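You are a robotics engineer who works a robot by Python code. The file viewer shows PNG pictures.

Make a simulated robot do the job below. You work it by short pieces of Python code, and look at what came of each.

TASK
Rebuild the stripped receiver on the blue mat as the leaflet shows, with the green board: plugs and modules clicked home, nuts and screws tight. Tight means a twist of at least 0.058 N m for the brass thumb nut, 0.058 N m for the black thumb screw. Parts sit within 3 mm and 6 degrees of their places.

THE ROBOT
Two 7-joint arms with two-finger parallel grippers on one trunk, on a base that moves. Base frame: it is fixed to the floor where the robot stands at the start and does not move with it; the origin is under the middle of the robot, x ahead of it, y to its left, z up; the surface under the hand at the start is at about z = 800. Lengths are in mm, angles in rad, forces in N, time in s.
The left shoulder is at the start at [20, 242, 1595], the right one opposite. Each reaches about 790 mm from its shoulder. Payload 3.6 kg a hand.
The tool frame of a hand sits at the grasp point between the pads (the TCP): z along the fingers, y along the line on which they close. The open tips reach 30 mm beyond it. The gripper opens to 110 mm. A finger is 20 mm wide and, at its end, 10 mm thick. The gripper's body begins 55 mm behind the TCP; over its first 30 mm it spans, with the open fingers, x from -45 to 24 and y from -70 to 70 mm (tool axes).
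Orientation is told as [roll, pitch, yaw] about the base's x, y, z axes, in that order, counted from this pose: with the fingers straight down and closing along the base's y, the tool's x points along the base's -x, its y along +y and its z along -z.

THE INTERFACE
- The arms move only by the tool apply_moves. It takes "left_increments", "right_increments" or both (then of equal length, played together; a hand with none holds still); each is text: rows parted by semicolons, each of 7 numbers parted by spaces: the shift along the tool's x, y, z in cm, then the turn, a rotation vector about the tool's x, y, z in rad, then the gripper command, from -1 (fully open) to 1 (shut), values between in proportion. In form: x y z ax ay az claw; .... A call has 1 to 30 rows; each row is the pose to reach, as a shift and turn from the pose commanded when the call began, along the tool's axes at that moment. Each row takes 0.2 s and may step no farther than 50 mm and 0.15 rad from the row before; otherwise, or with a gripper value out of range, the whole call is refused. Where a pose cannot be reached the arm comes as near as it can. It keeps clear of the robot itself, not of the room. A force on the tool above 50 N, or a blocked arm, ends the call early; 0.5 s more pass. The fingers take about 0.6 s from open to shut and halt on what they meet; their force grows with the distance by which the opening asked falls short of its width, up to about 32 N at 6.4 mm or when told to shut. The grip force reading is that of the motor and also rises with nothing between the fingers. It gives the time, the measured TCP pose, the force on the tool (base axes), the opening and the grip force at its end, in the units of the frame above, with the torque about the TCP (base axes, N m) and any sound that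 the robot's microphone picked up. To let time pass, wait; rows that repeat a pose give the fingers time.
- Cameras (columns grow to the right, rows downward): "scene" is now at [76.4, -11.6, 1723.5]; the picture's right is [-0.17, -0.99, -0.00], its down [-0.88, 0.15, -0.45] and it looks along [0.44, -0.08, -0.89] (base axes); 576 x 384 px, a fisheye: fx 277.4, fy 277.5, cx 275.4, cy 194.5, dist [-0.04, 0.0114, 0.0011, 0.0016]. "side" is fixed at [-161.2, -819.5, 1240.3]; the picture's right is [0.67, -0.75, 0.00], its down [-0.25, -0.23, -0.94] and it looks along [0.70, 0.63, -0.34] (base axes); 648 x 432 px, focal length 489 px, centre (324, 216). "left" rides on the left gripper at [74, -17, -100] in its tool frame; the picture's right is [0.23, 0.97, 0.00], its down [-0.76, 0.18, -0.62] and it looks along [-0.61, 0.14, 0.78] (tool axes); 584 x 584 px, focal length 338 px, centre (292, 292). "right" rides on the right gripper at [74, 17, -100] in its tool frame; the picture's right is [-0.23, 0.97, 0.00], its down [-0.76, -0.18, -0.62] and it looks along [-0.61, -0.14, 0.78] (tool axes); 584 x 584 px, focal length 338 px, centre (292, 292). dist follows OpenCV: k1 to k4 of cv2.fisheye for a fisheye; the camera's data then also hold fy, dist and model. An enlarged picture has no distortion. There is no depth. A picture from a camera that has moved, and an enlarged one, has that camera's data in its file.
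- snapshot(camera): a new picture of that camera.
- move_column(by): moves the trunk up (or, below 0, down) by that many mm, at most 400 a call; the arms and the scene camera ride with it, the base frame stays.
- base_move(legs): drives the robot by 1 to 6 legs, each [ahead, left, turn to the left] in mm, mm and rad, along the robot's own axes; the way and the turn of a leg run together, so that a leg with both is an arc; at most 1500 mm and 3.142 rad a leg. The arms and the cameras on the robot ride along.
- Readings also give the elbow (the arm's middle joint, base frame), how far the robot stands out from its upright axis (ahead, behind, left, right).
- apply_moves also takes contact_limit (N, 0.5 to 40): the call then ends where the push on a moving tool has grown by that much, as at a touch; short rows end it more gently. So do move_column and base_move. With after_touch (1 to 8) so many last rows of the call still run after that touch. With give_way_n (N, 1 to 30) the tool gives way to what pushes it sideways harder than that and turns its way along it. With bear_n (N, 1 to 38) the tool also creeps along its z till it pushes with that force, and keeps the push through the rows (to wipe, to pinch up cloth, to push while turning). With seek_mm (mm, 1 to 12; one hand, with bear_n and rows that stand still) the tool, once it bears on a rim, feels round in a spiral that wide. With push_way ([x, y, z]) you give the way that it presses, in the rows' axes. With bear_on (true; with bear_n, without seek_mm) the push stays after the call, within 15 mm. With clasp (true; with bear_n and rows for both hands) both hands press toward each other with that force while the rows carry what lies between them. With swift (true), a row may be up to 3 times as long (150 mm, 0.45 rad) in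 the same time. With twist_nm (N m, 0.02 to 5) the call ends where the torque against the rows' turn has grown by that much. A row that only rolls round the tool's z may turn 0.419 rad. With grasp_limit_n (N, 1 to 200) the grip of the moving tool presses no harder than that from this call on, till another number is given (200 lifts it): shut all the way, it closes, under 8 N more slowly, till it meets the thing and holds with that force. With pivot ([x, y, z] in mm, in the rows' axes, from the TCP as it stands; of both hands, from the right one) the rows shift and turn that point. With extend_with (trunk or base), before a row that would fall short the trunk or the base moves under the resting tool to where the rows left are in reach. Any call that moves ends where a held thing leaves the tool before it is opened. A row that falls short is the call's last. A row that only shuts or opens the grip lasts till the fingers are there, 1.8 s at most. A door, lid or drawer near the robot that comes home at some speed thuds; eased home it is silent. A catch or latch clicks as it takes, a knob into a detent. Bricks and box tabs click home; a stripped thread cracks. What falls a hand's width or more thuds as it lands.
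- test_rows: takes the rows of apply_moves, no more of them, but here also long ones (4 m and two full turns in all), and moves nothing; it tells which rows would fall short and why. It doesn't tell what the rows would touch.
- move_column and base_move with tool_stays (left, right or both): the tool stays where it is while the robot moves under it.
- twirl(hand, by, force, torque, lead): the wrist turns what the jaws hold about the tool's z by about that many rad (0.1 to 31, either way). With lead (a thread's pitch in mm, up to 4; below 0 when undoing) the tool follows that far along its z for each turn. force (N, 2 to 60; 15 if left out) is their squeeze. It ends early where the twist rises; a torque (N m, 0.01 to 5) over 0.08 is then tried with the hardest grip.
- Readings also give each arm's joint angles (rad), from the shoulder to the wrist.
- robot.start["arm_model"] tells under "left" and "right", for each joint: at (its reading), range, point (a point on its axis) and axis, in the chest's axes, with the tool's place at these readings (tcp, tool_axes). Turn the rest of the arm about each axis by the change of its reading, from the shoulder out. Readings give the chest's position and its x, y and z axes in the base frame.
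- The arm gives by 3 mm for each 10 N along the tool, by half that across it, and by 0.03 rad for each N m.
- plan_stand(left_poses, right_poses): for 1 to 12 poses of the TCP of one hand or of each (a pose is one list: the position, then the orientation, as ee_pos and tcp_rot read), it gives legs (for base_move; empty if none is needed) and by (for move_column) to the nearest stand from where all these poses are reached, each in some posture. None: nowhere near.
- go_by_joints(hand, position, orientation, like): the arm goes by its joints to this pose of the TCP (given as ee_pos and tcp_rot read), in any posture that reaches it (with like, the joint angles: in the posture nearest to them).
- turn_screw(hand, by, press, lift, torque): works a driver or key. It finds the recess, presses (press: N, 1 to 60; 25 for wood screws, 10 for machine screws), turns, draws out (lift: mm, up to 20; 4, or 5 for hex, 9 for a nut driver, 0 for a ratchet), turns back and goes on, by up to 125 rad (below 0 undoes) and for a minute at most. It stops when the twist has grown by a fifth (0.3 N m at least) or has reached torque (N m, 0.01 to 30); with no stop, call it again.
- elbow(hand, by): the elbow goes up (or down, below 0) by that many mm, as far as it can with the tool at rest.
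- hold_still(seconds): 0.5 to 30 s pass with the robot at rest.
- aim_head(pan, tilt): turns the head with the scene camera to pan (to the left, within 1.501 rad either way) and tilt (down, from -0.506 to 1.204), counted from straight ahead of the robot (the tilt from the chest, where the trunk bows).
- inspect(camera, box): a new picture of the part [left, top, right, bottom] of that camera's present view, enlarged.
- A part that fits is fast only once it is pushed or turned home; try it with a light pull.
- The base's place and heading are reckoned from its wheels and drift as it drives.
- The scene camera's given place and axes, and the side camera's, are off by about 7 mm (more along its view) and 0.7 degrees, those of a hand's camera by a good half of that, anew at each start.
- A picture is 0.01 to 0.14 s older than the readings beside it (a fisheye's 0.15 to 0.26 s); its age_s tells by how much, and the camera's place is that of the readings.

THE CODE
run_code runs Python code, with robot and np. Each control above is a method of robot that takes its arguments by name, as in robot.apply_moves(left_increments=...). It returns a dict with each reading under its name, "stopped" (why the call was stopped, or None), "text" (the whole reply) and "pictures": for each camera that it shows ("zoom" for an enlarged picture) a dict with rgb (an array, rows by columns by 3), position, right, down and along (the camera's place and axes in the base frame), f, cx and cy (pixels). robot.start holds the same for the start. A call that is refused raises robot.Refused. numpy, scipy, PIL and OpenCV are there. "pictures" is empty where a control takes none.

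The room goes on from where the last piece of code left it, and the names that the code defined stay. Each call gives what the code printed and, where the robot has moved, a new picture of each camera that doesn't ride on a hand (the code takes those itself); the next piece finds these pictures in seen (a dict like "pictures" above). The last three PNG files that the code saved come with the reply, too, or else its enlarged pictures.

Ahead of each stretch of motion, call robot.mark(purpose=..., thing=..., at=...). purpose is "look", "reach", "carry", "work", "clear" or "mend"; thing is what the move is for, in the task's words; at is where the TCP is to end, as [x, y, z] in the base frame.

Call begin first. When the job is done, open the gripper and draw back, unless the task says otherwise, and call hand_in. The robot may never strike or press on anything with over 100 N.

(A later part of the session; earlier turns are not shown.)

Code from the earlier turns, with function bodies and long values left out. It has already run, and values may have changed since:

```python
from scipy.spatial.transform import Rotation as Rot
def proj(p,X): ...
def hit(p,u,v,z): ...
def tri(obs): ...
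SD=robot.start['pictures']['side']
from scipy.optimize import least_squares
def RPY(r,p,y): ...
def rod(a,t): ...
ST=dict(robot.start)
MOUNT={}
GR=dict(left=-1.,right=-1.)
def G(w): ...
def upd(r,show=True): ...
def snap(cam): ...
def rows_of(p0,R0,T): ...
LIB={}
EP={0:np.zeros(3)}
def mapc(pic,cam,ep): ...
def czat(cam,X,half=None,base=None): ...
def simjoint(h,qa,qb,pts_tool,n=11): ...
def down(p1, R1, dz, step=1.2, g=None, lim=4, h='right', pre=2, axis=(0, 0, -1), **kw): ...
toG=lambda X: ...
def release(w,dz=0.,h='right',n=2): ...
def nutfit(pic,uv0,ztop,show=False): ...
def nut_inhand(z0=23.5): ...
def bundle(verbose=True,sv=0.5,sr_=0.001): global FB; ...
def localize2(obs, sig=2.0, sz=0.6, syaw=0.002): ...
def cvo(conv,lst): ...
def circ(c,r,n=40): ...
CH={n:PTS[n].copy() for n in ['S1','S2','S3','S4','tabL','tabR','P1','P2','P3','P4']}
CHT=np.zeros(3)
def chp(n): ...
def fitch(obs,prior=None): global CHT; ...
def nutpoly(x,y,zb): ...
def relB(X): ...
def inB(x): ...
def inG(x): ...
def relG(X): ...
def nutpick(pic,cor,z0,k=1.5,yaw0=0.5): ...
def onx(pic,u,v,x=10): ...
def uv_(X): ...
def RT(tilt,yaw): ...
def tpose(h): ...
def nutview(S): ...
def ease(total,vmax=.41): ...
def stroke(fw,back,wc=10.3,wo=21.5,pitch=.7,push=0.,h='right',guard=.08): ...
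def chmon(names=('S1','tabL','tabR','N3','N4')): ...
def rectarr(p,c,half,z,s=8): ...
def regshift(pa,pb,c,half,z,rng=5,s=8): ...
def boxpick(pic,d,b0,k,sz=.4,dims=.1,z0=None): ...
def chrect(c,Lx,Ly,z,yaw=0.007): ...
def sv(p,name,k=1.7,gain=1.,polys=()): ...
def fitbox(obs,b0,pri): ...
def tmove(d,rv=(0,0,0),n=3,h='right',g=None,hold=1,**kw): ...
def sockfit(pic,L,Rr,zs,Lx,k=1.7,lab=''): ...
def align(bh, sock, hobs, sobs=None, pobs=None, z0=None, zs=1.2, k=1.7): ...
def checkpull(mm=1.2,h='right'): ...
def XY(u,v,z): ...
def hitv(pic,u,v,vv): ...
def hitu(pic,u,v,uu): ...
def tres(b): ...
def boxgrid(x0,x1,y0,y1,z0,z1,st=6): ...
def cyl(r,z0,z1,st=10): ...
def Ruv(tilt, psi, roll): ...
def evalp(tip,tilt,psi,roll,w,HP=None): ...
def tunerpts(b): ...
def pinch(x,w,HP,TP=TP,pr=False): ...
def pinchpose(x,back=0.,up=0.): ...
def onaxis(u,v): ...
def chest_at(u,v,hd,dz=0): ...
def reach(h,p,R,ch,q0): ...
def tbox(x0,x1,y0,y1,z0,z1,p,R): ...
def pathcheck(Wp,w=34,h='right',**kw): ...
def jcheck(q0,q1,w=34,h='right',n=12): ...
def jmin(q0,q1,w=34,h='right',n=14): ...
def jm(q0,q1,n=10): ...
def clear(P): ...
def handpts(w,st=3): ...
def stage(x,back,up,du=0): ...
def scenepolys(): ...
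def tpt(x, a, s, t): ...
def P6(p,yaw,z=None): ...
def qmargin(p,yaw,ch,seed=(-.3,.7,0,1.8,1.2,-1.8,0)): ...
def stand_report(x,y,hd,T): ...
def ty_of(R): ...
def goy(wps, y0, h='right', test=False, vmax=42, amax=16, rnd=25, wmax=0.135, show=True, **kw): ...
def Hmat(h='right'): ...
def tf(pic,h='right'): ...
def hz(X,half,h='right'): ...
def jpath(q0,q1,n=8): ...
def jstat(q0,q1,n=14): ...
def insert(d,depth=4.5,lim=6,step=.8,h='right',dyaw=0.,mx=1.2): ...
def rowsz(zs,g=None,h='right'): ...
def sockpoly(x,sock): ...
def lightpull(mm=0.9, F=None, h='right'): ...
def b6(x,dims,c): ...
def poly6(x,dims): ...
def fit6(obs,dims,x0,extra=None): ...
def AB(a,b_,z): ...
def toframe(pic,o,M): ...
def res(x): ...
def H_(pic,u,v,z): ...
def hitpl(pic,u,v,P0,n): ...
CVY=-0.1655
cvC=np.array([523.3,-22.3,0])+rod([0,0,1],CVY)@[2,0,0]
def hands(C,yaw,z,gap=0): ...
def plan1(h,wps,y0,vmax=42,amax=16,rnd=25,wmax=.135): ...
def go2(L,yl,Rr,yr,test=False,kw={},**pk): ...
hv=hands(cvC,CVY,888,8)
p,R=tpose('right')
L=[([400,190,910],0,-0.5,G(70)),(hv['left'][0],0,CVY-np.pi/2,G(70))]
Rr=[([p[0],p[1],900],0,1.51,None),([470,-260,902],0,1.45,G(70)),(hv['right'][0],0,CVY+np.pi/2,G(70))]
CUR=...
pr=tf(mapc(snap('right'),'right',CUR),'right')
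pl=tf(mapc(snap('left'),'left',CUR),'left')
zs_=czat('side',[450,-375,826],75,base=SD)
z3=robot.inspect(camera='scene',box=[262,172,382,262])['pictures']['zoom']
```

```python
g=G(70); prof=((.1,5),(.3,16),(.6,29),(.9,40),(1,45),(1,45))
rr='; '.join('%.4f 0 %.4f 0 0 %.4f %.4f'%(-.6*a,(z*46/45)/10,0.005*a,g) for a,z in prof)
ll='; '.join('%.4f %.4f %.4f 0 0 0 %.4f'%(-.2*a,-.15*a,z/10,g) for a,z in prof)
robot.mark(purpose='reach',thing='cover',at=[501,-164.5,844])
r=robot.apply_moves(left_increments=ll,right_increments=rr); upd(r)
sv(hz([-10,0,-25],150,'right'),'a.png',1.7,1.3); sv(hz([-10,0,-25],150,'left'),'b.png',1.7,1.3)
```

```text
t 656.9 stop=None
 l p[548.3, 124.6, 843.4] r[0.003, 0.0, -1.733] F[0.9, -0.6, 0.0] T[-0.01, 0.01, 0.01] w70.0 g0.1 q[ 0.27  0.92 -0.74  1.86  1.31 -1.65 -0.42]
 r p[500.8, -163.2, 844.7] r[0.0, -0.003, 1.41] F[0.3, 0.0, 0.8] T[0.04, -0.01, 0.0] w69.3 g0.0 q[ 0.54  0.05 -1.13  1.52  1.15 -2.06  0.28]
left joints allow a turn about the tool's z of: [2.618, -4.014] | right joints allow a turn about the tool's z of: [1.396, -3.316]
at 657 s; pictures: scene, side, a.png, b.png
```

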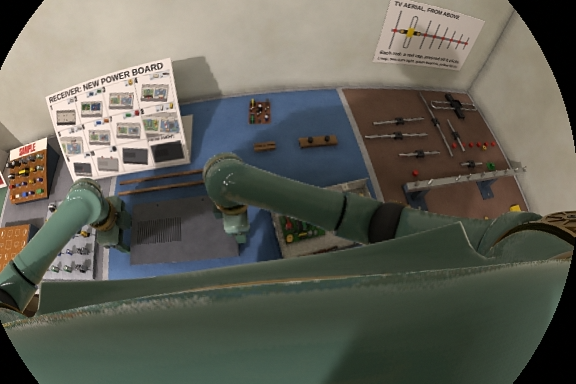

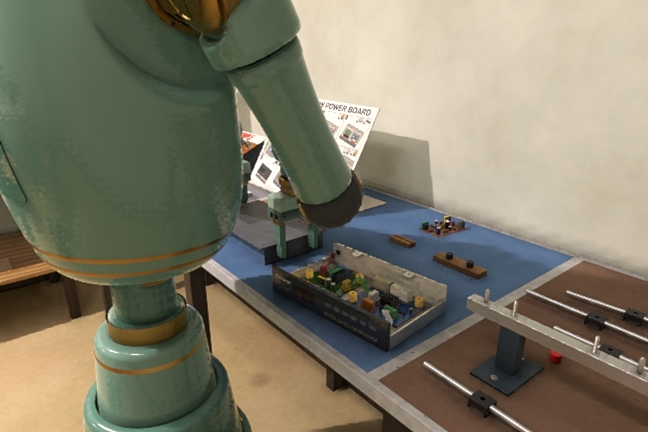

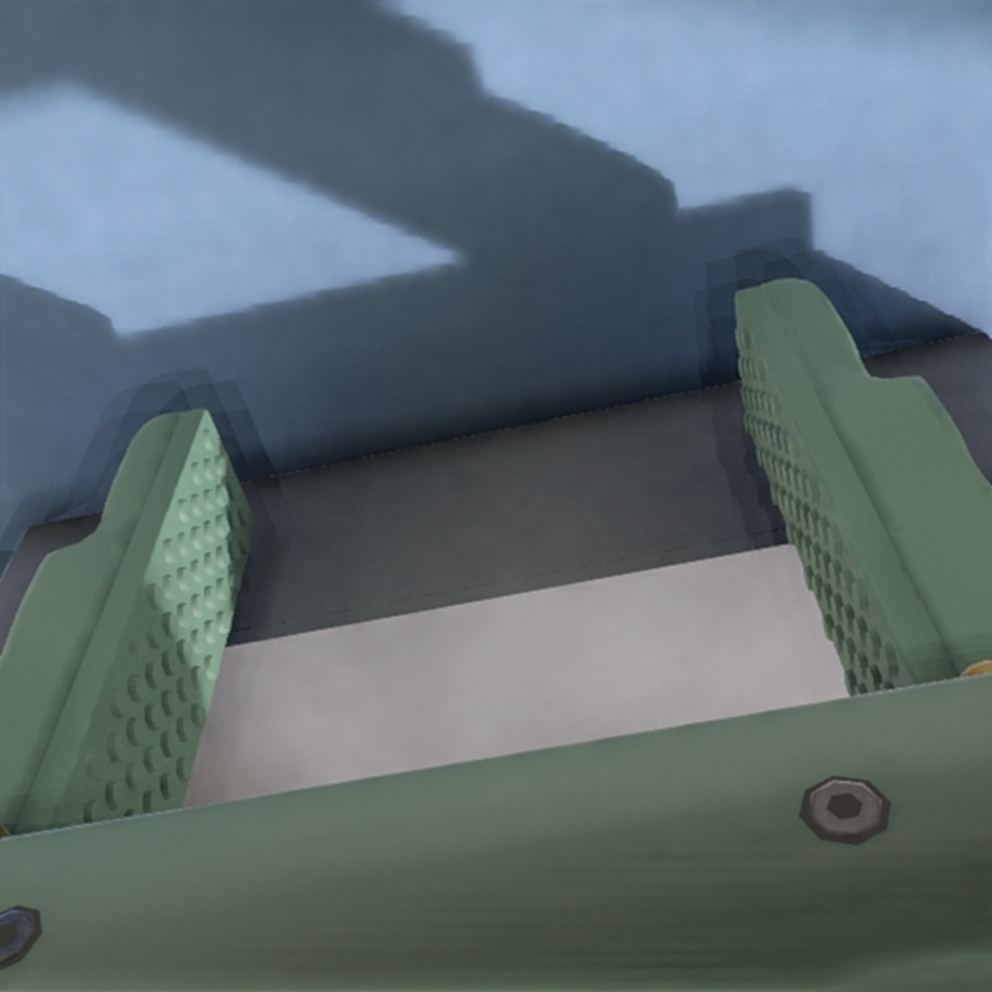

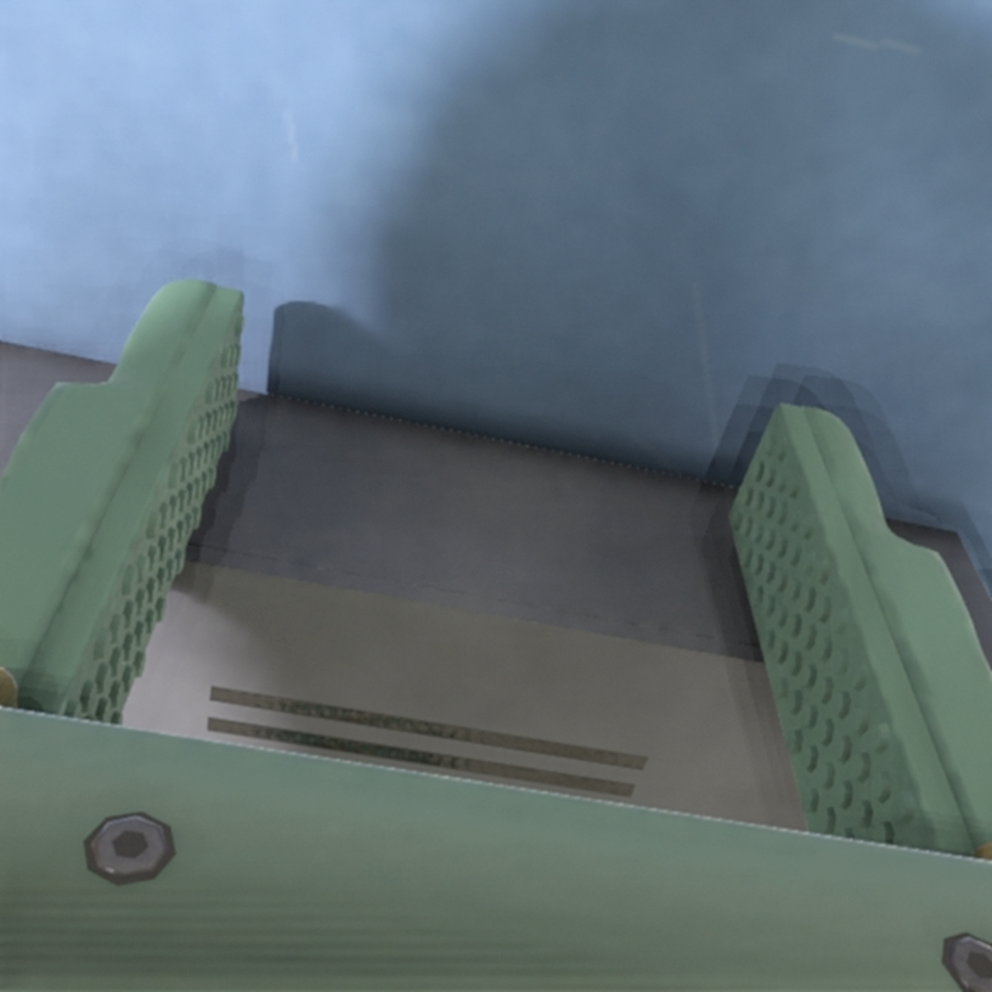

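```python
def clasprows(path):
    # path: list of (shift in base axes, rotvec in base axes) of the middle point
    a={}
    for h in('left','right'):
        R=RPY(*ST[h+'_tcp_rot']) if False else tpose(h)[1]
        a[h+'_increments']='; '.join(' '.join('%.4f'%x for x in np.r_[R.T@np.array(d,float)/10,R.T@np.array(w,float),GR[h]]) for d,w in path)
    pr_,R=tpose('right'); a['pivot']=[float(x) for x in R.T@((tpose('left')[0]-pr_)/2)]
    return a
def clasp(path,F=14,**kw):
    r=robot.apply_moves(**clasprows(path),bear_n=F,clasp=True,**kw); upd(r)
    print('  mean F',r.get('left_mean force'),r.get('right_mean force')); return r
robot.mark(purpose='work',thing='cover',at=[501,-161,844])
Z=np.zeros(3)
r=clasp([(Z,Z)]*6)
```

```text
t 658.2 stop=None
 l p[548.5, 123.5, 843.1] r[0.004, 0.011, -1.731] F[3.1, 12.6, -1.3] T[0.08, 0.01, -0.02] w70.1 g0.2 q[ 0.28  0.91 -0.74  1.86  1.3  -1.67 -0.4 ]
 r p[503.4, -160.7, 844.1] r[-0.001, 0.006, 1.409] F[-2.7, -13.5, 2.2] T[-0.01, -0.05, 0.06] w69.4 g0.1 q[ 0.55  0.03 -1.13  1.49  1.14 -2.06  0.28]
left joints allow a turn about the tool's z of: [2.618, -4.014] | right joints allow a turn about the tool's z of: [1.396, -3.316]
  mean F [1.79, 11.48, -0.83] [-2.62, -11.81, 2.23]
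at 658 s; pictures: scene, side
```

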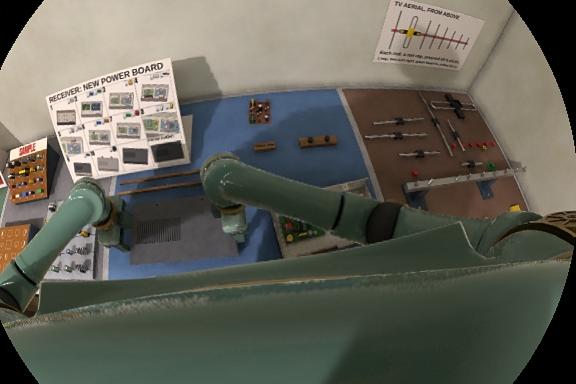

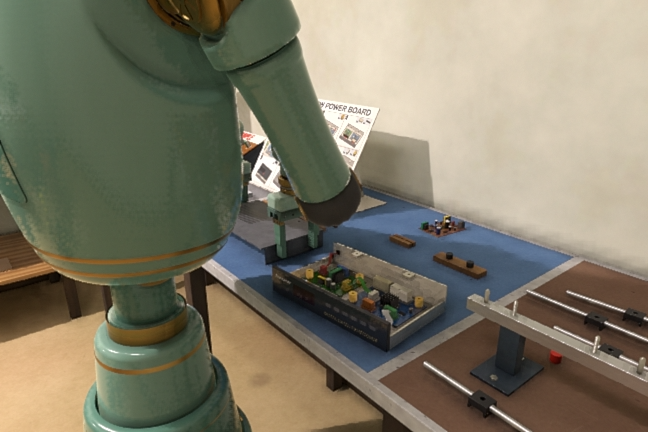

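```python
b0r=hz([-10,0,-25],150,'right'); b0l=hz([-10,0,-25],150,'left')
robot.mark(purpose='carry',thing='cover',at=[503,-161,909])
r=clasp([([0,0,z],Z) for z in(2,7,16,28,41,53,62,66,66,66)],F=15)
sv(hz([-10,0,-25],150,'right'),'a.png',1.7,1.3); sv(hz([-10,0,-25],150,'left'),'b.png',1.7,1.3)
```

```text
t 660.4 stop=None
 l p[549.6, 122.0, 908.8] r[0.004, 0.011, -1.733] F[1.5, 15.0, -0.6] T[0.08, 0.0, -0.06] w70.1 g0.4 q[ 0.36  1.02 -0.73  2.04  1.49 -1.82 -0.25]
 r p[504.6, -161.5, 909.2] r[-0.003, 0.008, 1.408] F[-2.5, -15.1, -1.2] T[-0.11, -0.02, 0.0] w69.4 g0.4 q[ 0.59  0.03 -1.08  1.66  1.39 -2.39  0.53]
left joints allow a turn about the tool's z of: [2.618, -3.142] | right joints allow a turn about the tool's z of: [1.745, -3.491]
  mean F [2.31, 14.58, -1.06] [-2.79, -14.54, -1.29]
at 660 s; pictures: scene, side, a.png, b.png
```

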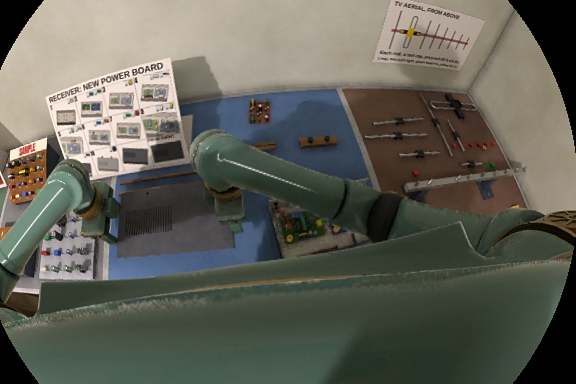

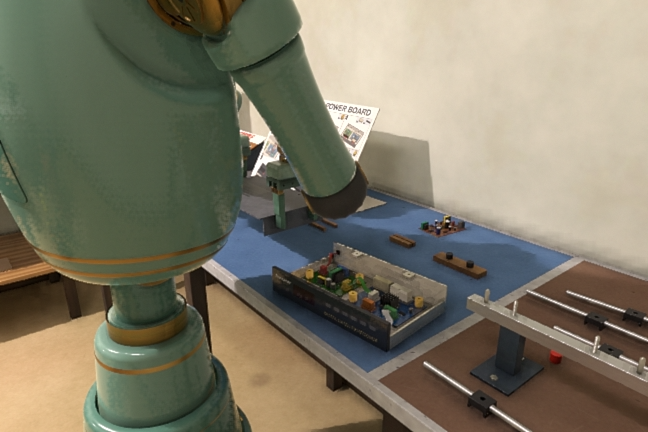

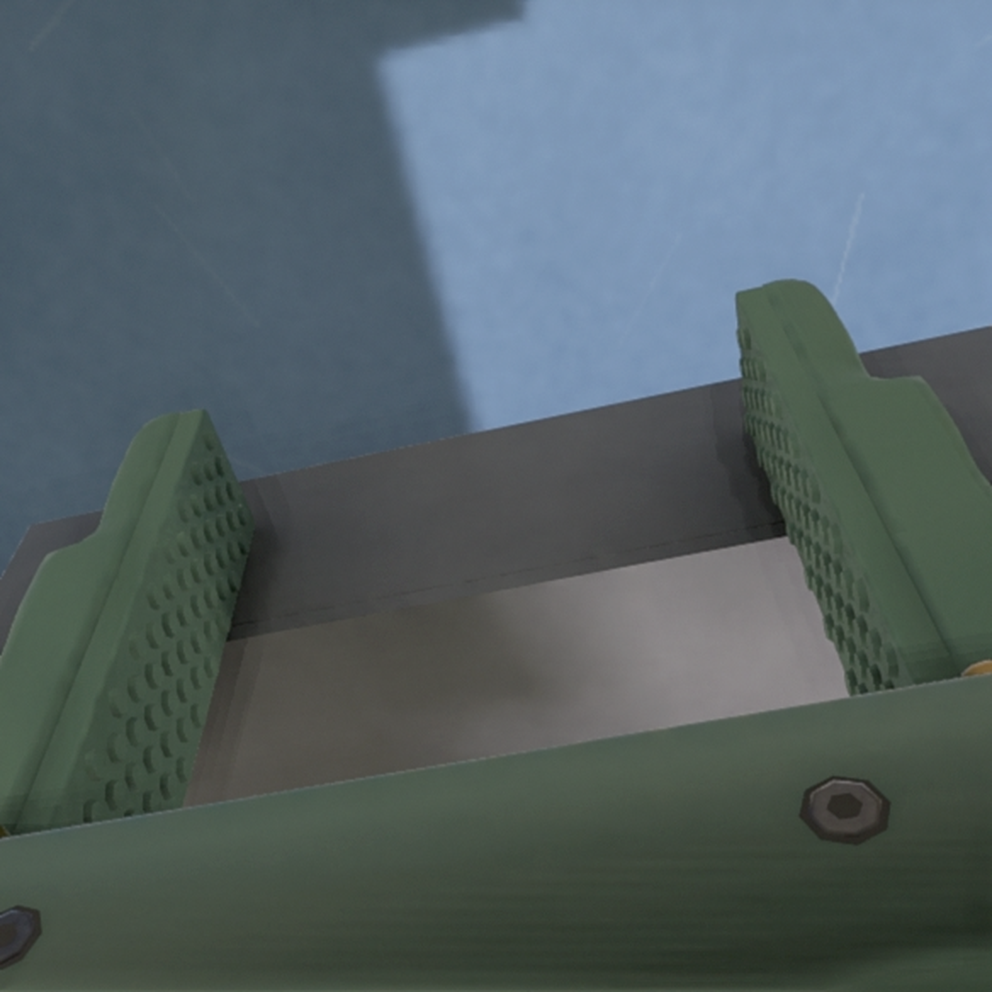

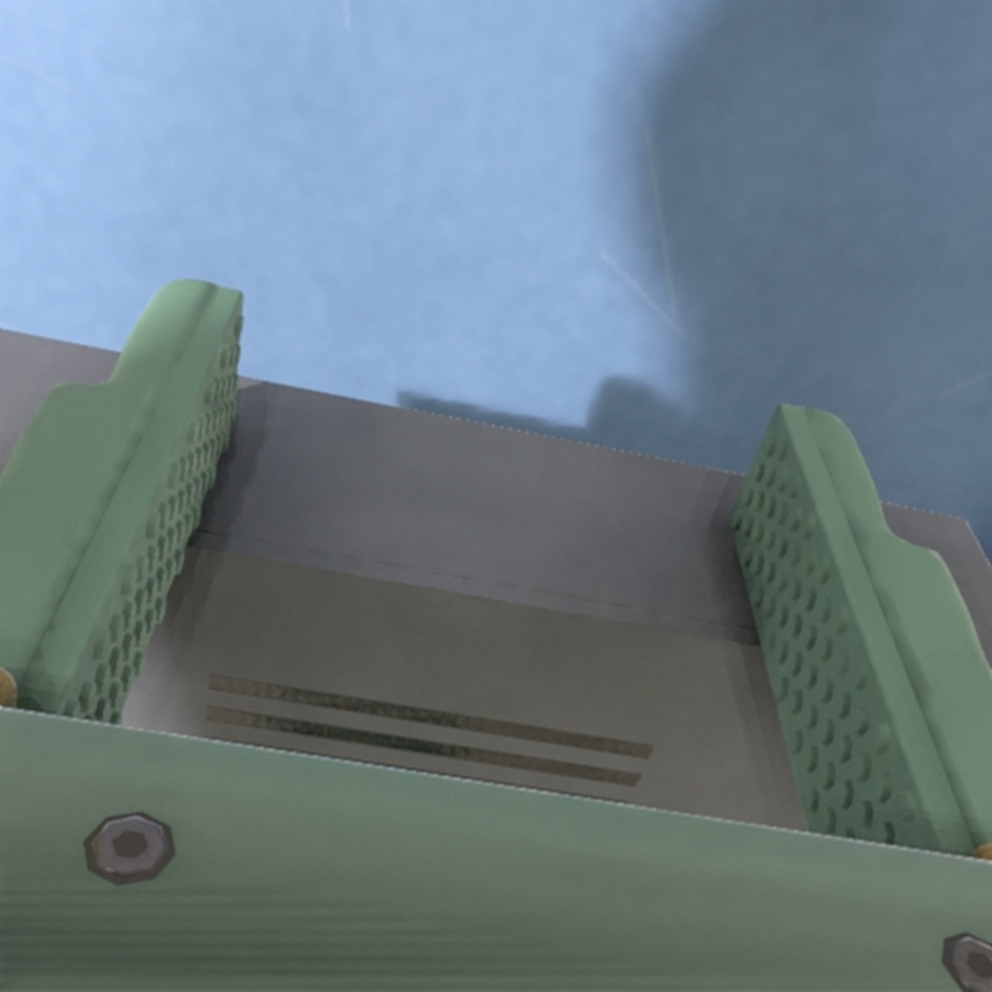

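```python
mid=(tpose('left')[0]+tpose('right')[0])/2; D=np.array([447,-365.5,mid[2]])-mid; dyaw=0.108
n=14; v=np.minimum(1,np.minimum(np.arange(n)+.6,n-np.arange(n)-.4)/4); s=np.cumsum(v)/v.sum()
path=[(D*t+[0,0,2*np.sin(np.pi*t)],np.array([0,0,dyaw*t])) for t in s]+[(D,np.array([0,0,dyaw]))]
full=path+[(D+[0,0,-z],np.array([0,0,dyaw])) for z in(20,40,55)]
a={}
for h in('left','right'):
    p0,R0=tpose(h); a[h+'_increments']=rows_of(p0,R0,[(mid+d+rod([0,0,1],w[2])@(p0-mid),rod([0,0,1],w[2])@R0,GR[h]) for d,w in full])
t=robot.test_rows(**a)['text']; print(t,D)
if 'every row is in reach' in t:
    robot.mark(purpose='carry',thing='cover',at=[439,-509,909])
    r=clasp(path,F=15)
    pr=hz([-10,0,-45],200,'right'); pl=hz([-10,0,-45],200,'left')
    sv(pr,'a.png',1.7,1.3); sv(pl,'b.png',1.7,1.3)
    zs_=czat('side',[440,-495,860],95,base=SD); sv(zs_,'c.png',1.7,1.3)
```

```text
every row is in reach [ -79.55  -345.491    0.   ]
t 663.8 stop=None
 l p[452.5, -238.8, 912.3] r[0.003, -0.005, -1.624] F[0.2, 0.4, -0.3] T[-0.01, 0.0, 0.0] w70.0 g0.0 q[ 0.7   0.04 -1.31  1.72  1.47 -2.28  0.77]
 r p[437.0, -491.7, 907.5] r[0.0, -0.002, 1.512] F[0.1, -1.0, 0.8] T[0.02, 0.01, -0.03] w69.3 g0.1 q[ 0.24  1.01 -0.65  2.12  1.46 -1.85 -0.27]
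left joints allow a turn about the tool's z of: [3.665, -2.269] | right joints allow a turn about the tool's z of: [3.316, -2.618]
  mean F None None
at 664 s; pictures: scene, side, a.png, b.png, c.png
```

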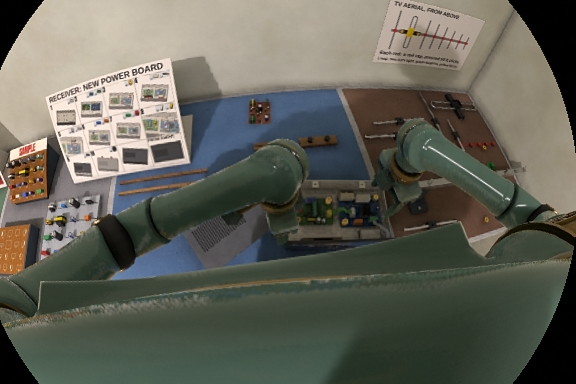

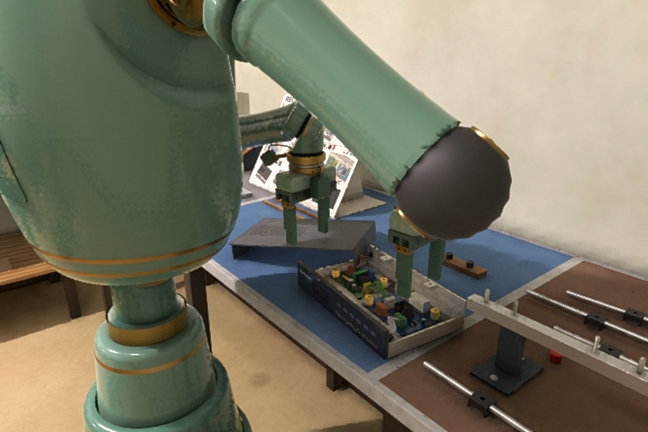

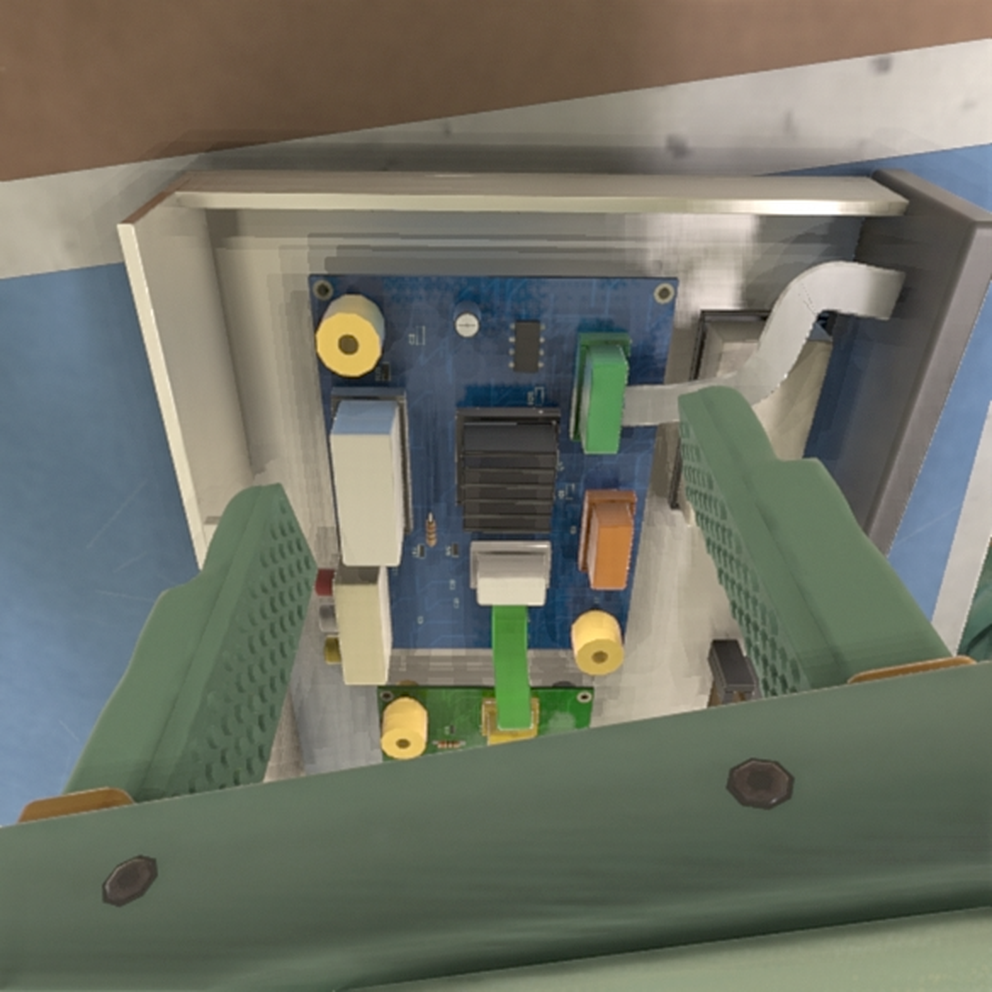

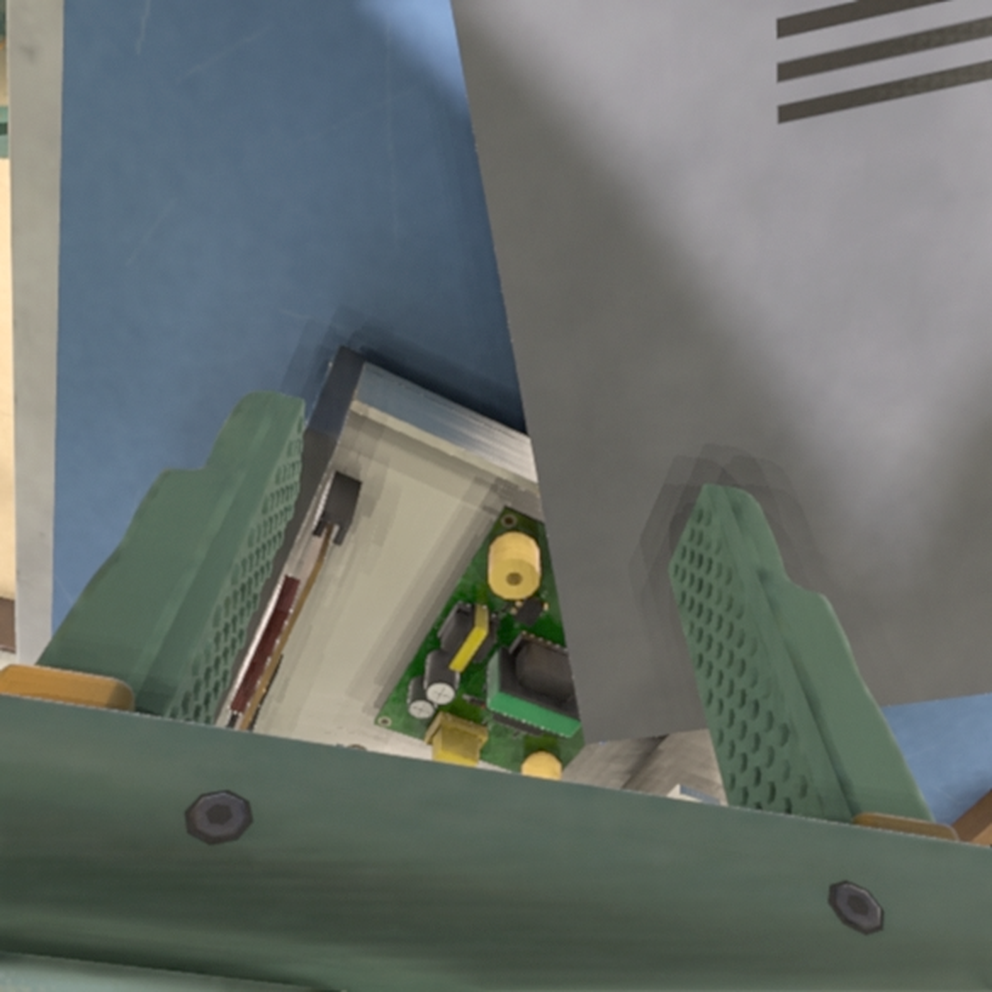

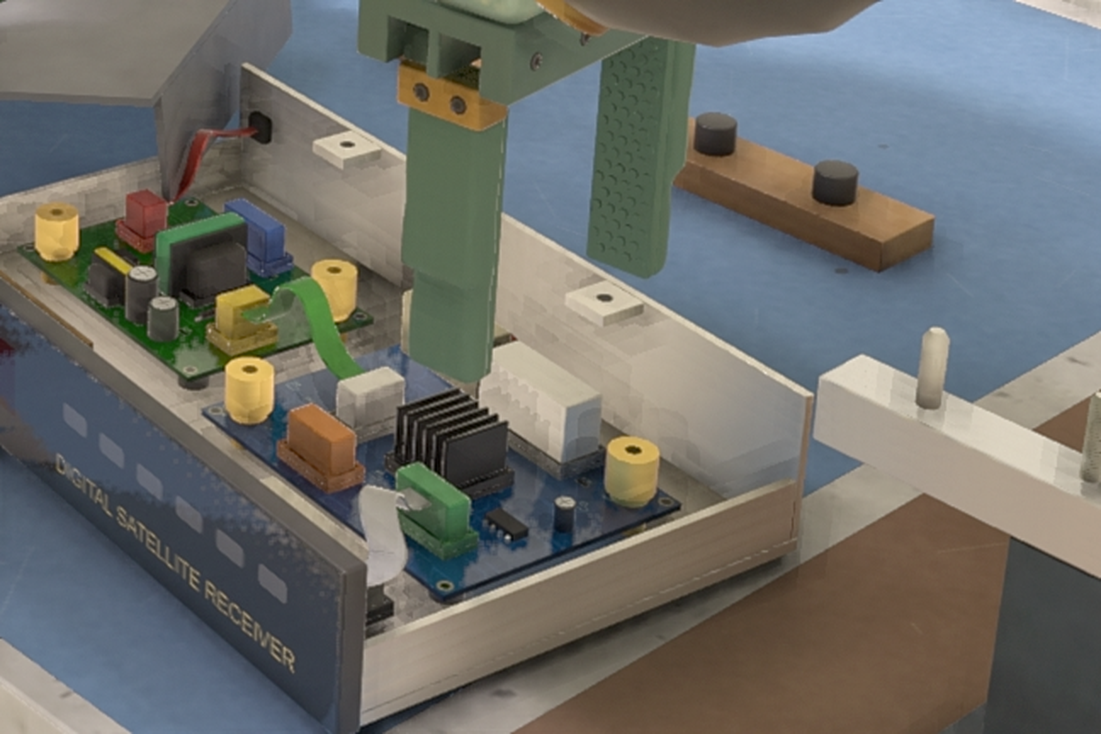

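```python
print(r['text'][-500:])
SC=mapc(snap('scene'),'scene',CUR); sv(SC,'a.png',2.2,1.2)
z3=mapc(robot.inspect(camera='scene',box=[175,170,400,275])['pictures']['zoom'],'scene',CUR); sv(z3,'b.png',2.0,1.3)
zs_=czat('side',[490,-200,830],150,base=SD); sv(zs_,'c.png',1.9,1.3)
```

```text
9, -0.651, 2.117, 1.464, -1.852, -0.267]
right_elbow: [196.0, -649.7, 1127.7]
left joints allow a turn about the tool's z of: [3.665, -2.269]
right joints allow a turn about the tool's z of: [3.316, -2.618]
trunk travel left (down, up): [-417.0, 346.0]
robot x, y, heading: [170.6, -145.3, -0.148]
stands out: [372.0, 300.0, 303.0, 574.0]
chest position: [191.8, -148.1, 1303.1]
chest axes: [[0.9881, -0.14, -0.0636], [0.1403, 0.9901, 0.0002], [0.063, -0.0091, 0.998]]
head pan, tilt: [-0.169, 1.105]
at 664 s; pictures: a.png, b.png, c.png
```

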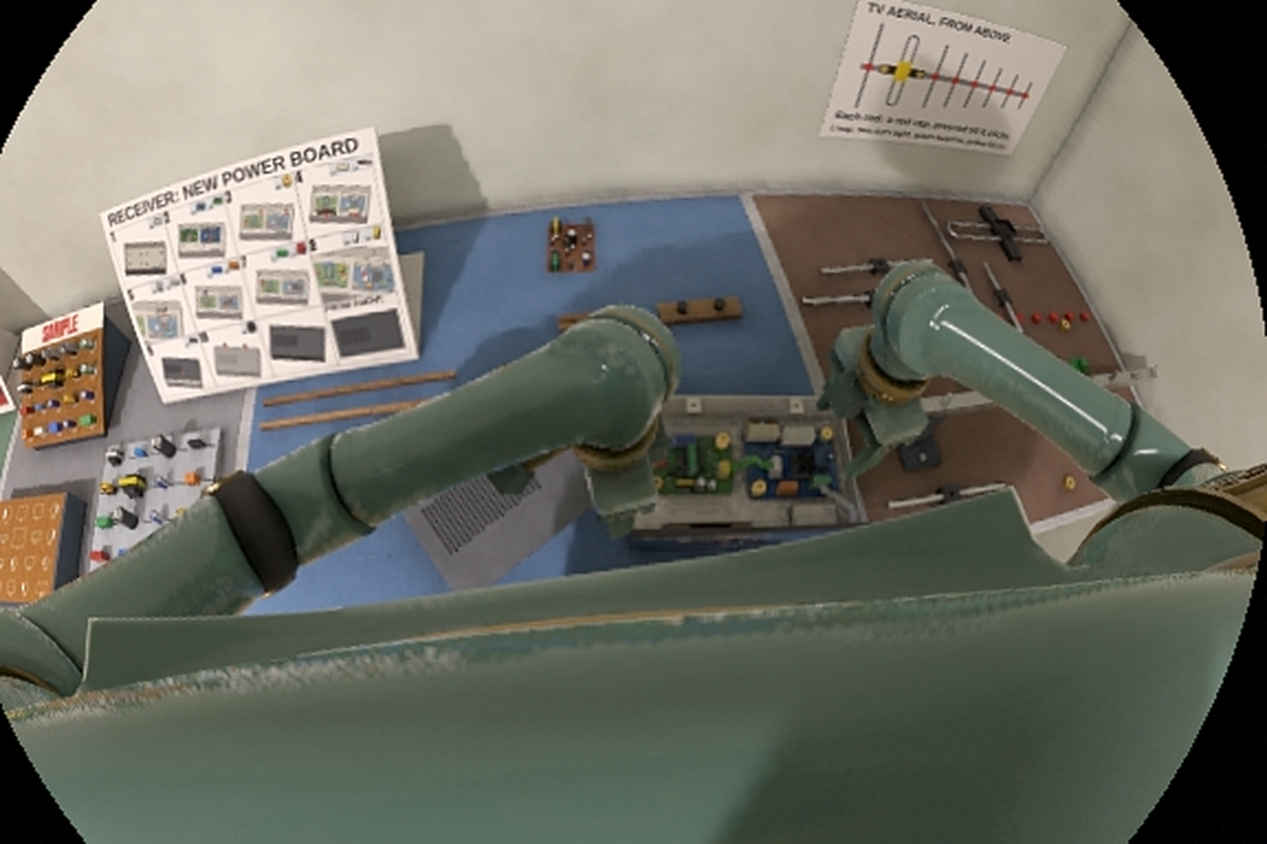

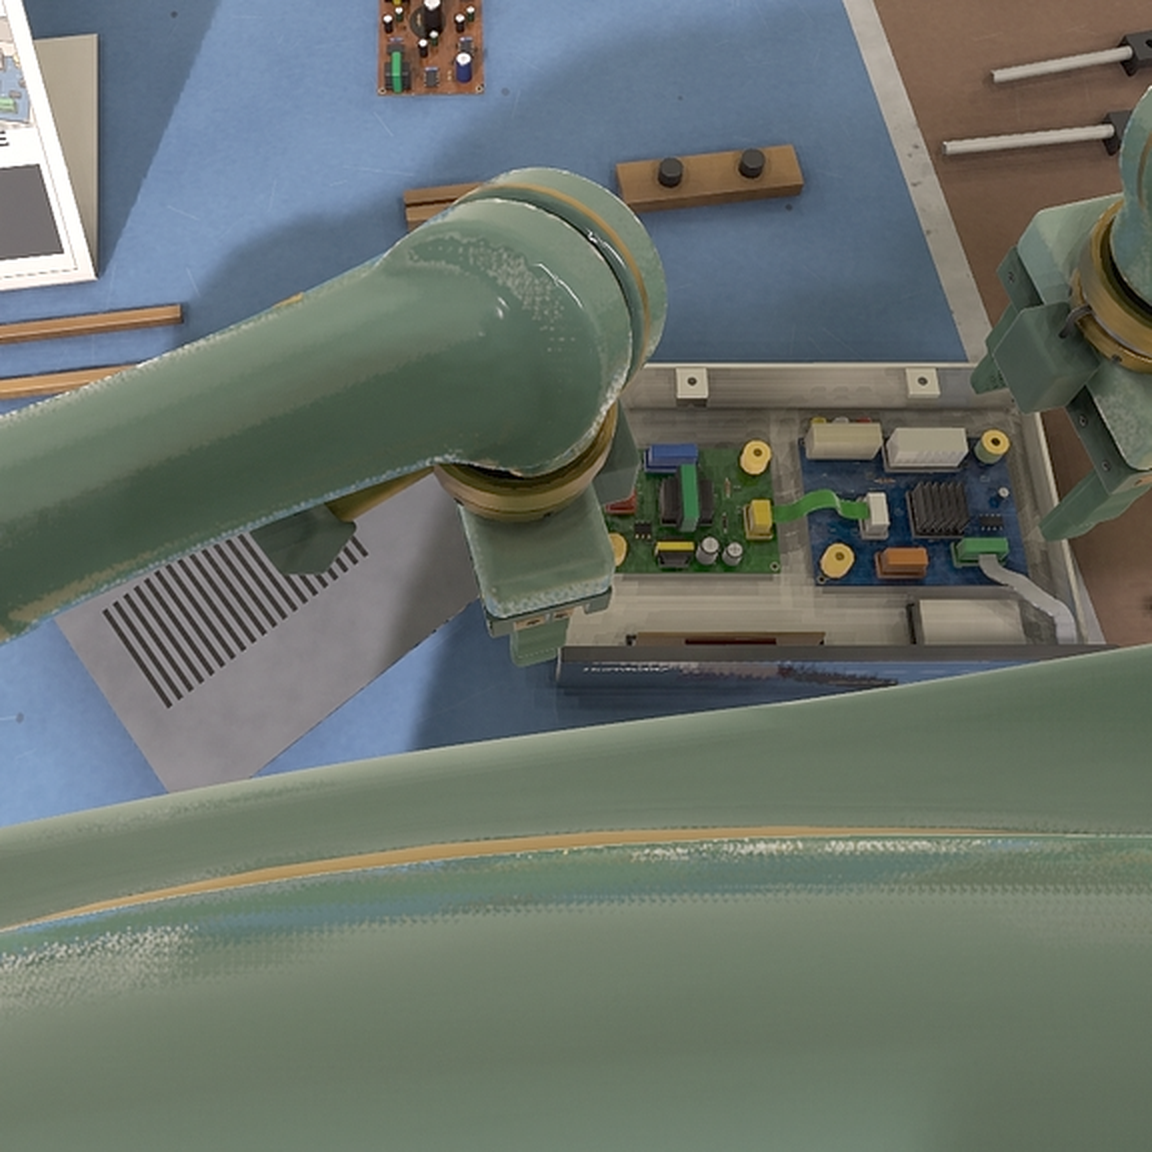

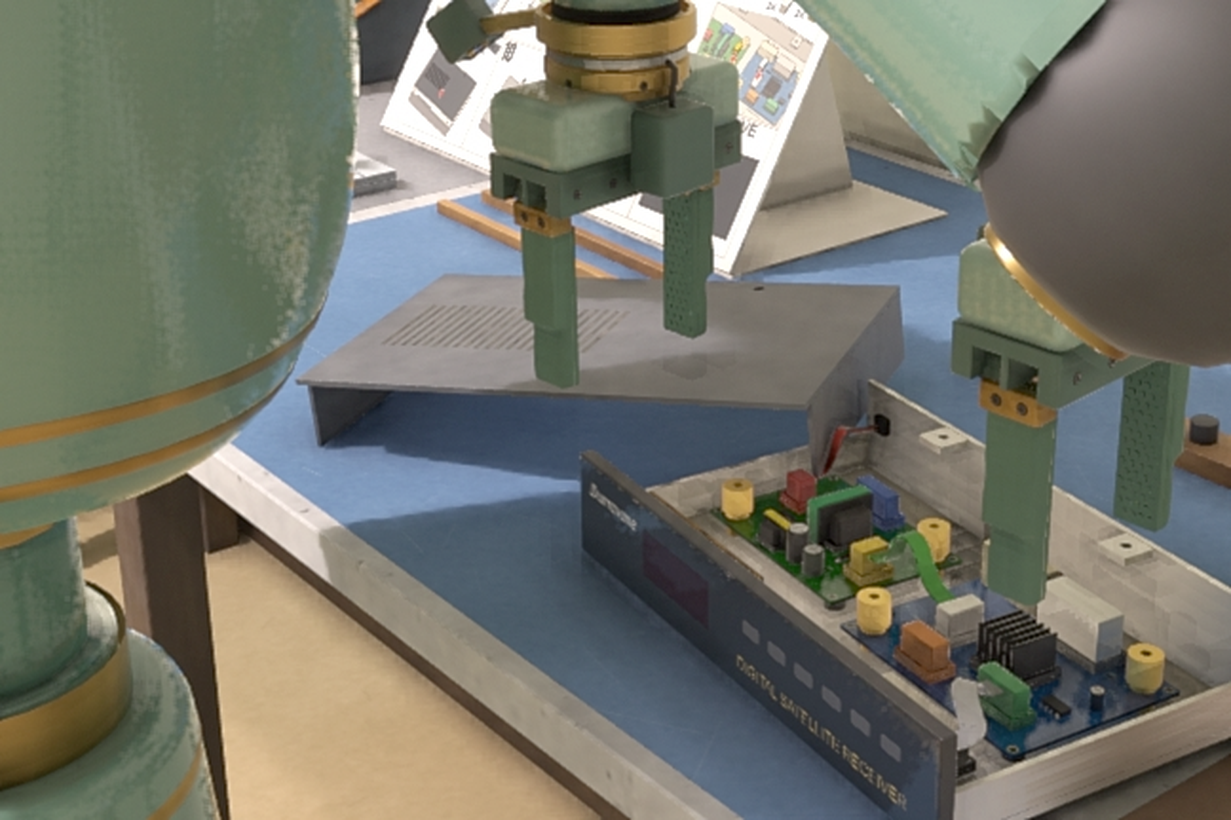

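```python
print(CHT,{k:np.round(v,1) for k,v in CH.items()})
tl,e1=tri([(z3,692/2,381/2),(zs_,943/1.9,437/1.9)]); tr_,e2=tri([(z3,922/2,381/2),(zs_,1125/1.9,546/1.9)]); print(tl,tr_,e1,e2)
print(hit(zs_,943/1.9,437/1.9,852.4),hit(zs_,1125/1.9,546/1.9,852.4),hit(z3,692/2,381/2,852.4),hit(z3,922/2,381/2,852.4))
# cover model: origin at top face centre, x to the rear, y to the left
CV={'FL':[-79.7,132.8,0],'FR':[-79.7,-132.8,0],'BR':[79.7,-132.8,0],'BL':[79.7,132.8,0],'fFL':[-70.4,132.8,-40.2],'fFR':[-70.4,-132.8,-40.2],'fBR':[79.7,-132.8,-40.2],'fBL':[79.7,132.8,-40.2],'hR':[68.8,-59.6,0],'hL':[68.8,59.6,0]}
def cvp(x,n): return Rot.from_rotvec(x[3:6]).as_matrix()@np.array(CV[n] if isinstance(n,str) else n,float)+x[:3]
ob={'FL':(297,381),'FR':(806,406),'BR':(900,286),'BL':(445,275),'fFL':(319,445),'fFR':(818,478),'fBR':(904,358),'hR':(759,289)}
def res(x): return np.r_[np.concatenate([proj(zs_,cvp(x,n))-np.array(v)/1.9 for n,v in ob.items()]),[(cvp(x,n)[2]-800.7)/.5 for n in('fFL','fBL')]]
s=least_squares(res,[500,-130,855,0,0,.4]); xc=s.x; print(xc.round(3),s.fun.round(1)); print({n:cvp(xc,n).round(1) for n in CV})
cvpoly=lambda x:[[cvp(x,n) for n in('FL','FR','BR','BL','FL')],[cvp(x,n) for n in('FR','fFR','fBR','BR')],[cvp(x,n) for n in('FL','fFL','fBL','BL')]]
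sv(z3,'b.png',2.0,1.3,cvpoly(xc))
zz=czat('side',[500,-275,835],36,base=SD); sv(zz,'a.png',1.7,1.3)
sv(snap('left'),'c.png',1.7,1.3)
```

```text
[ -4.927 -16.946  -0.065] {'S1': array([ 431.4, -248.1,  824.5]), 'S2': array([ 483.6, -325.7,  824.7]), 'S3': array([ 426.7, -361.7,  824.2]), 'S4': array([ 490.9, -451.1,  824.3]), 'tabL': array([ 514.4, -290.5,  852.3]), 'tabR': array([ 515.3, -410.1,  852.5]), 'P1': array([ 483.1, -247.9,  814. ]), 'P2': array([ 431.7, -325.9,  814.5]), 'P3': array([ 489.9, -361.4,  814.1]), 'P4': array([ 426.5, -451.4,  814.6]), 'N1': array([ 431.4, -248.1,  831.1]), 'N2': array([ 483.6, -325.7,  831.1]), 'N3': array([ 426.7, -361.7,  831.1]), 'N4': array([ 490.9, -451.1,  831.1])}
[ 535.823 -362.831  850.516] [ 500.372 -477.122  850.026] [0.31552933399816063, 0.31552933399813954] [0.08523945667598046, 0.08523945667591826]
[ 532.967 -365.051  852.4  ] [ 496.515 -479.237  852.4  ] [ 534.663 -361.974  852.4  ] [ 499.335 -475.796  852.4  ]
[ 518.086 -167.327  854.795   -0.105   -0.019    0.362] [ 0.3 -0.4 -0.5 -0.3 -0.7  0.   0.2 -0.4  0.6  0.9  0.3  0.2 -0.   0.1 -0.1  0.3  0.2  0. ]
{'FL': array([396.8, -72.1, 840.8]), 'FR': array([ 490.3, -319. ,  868.9]), 'BR': array([ 639.4, -262.6,  868.8]), 'BL': array([545.8, -15.6, 840.7]), 'fFL': array([407. , -72.8, 800.8]), 'fFR': array([ 500.5, -319.7,  828.9]), 'fBR': array([ 640.9, -266.6,  828.8]), 'fBL': array([547.3, -19.6, 800.7]), 'hR': array([ 603.4, -198.4,  861.1]), 'hL': array([561.4, -87.5, 848.4])}
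at 664 s; pictures: b.png, a.png, c.png
```

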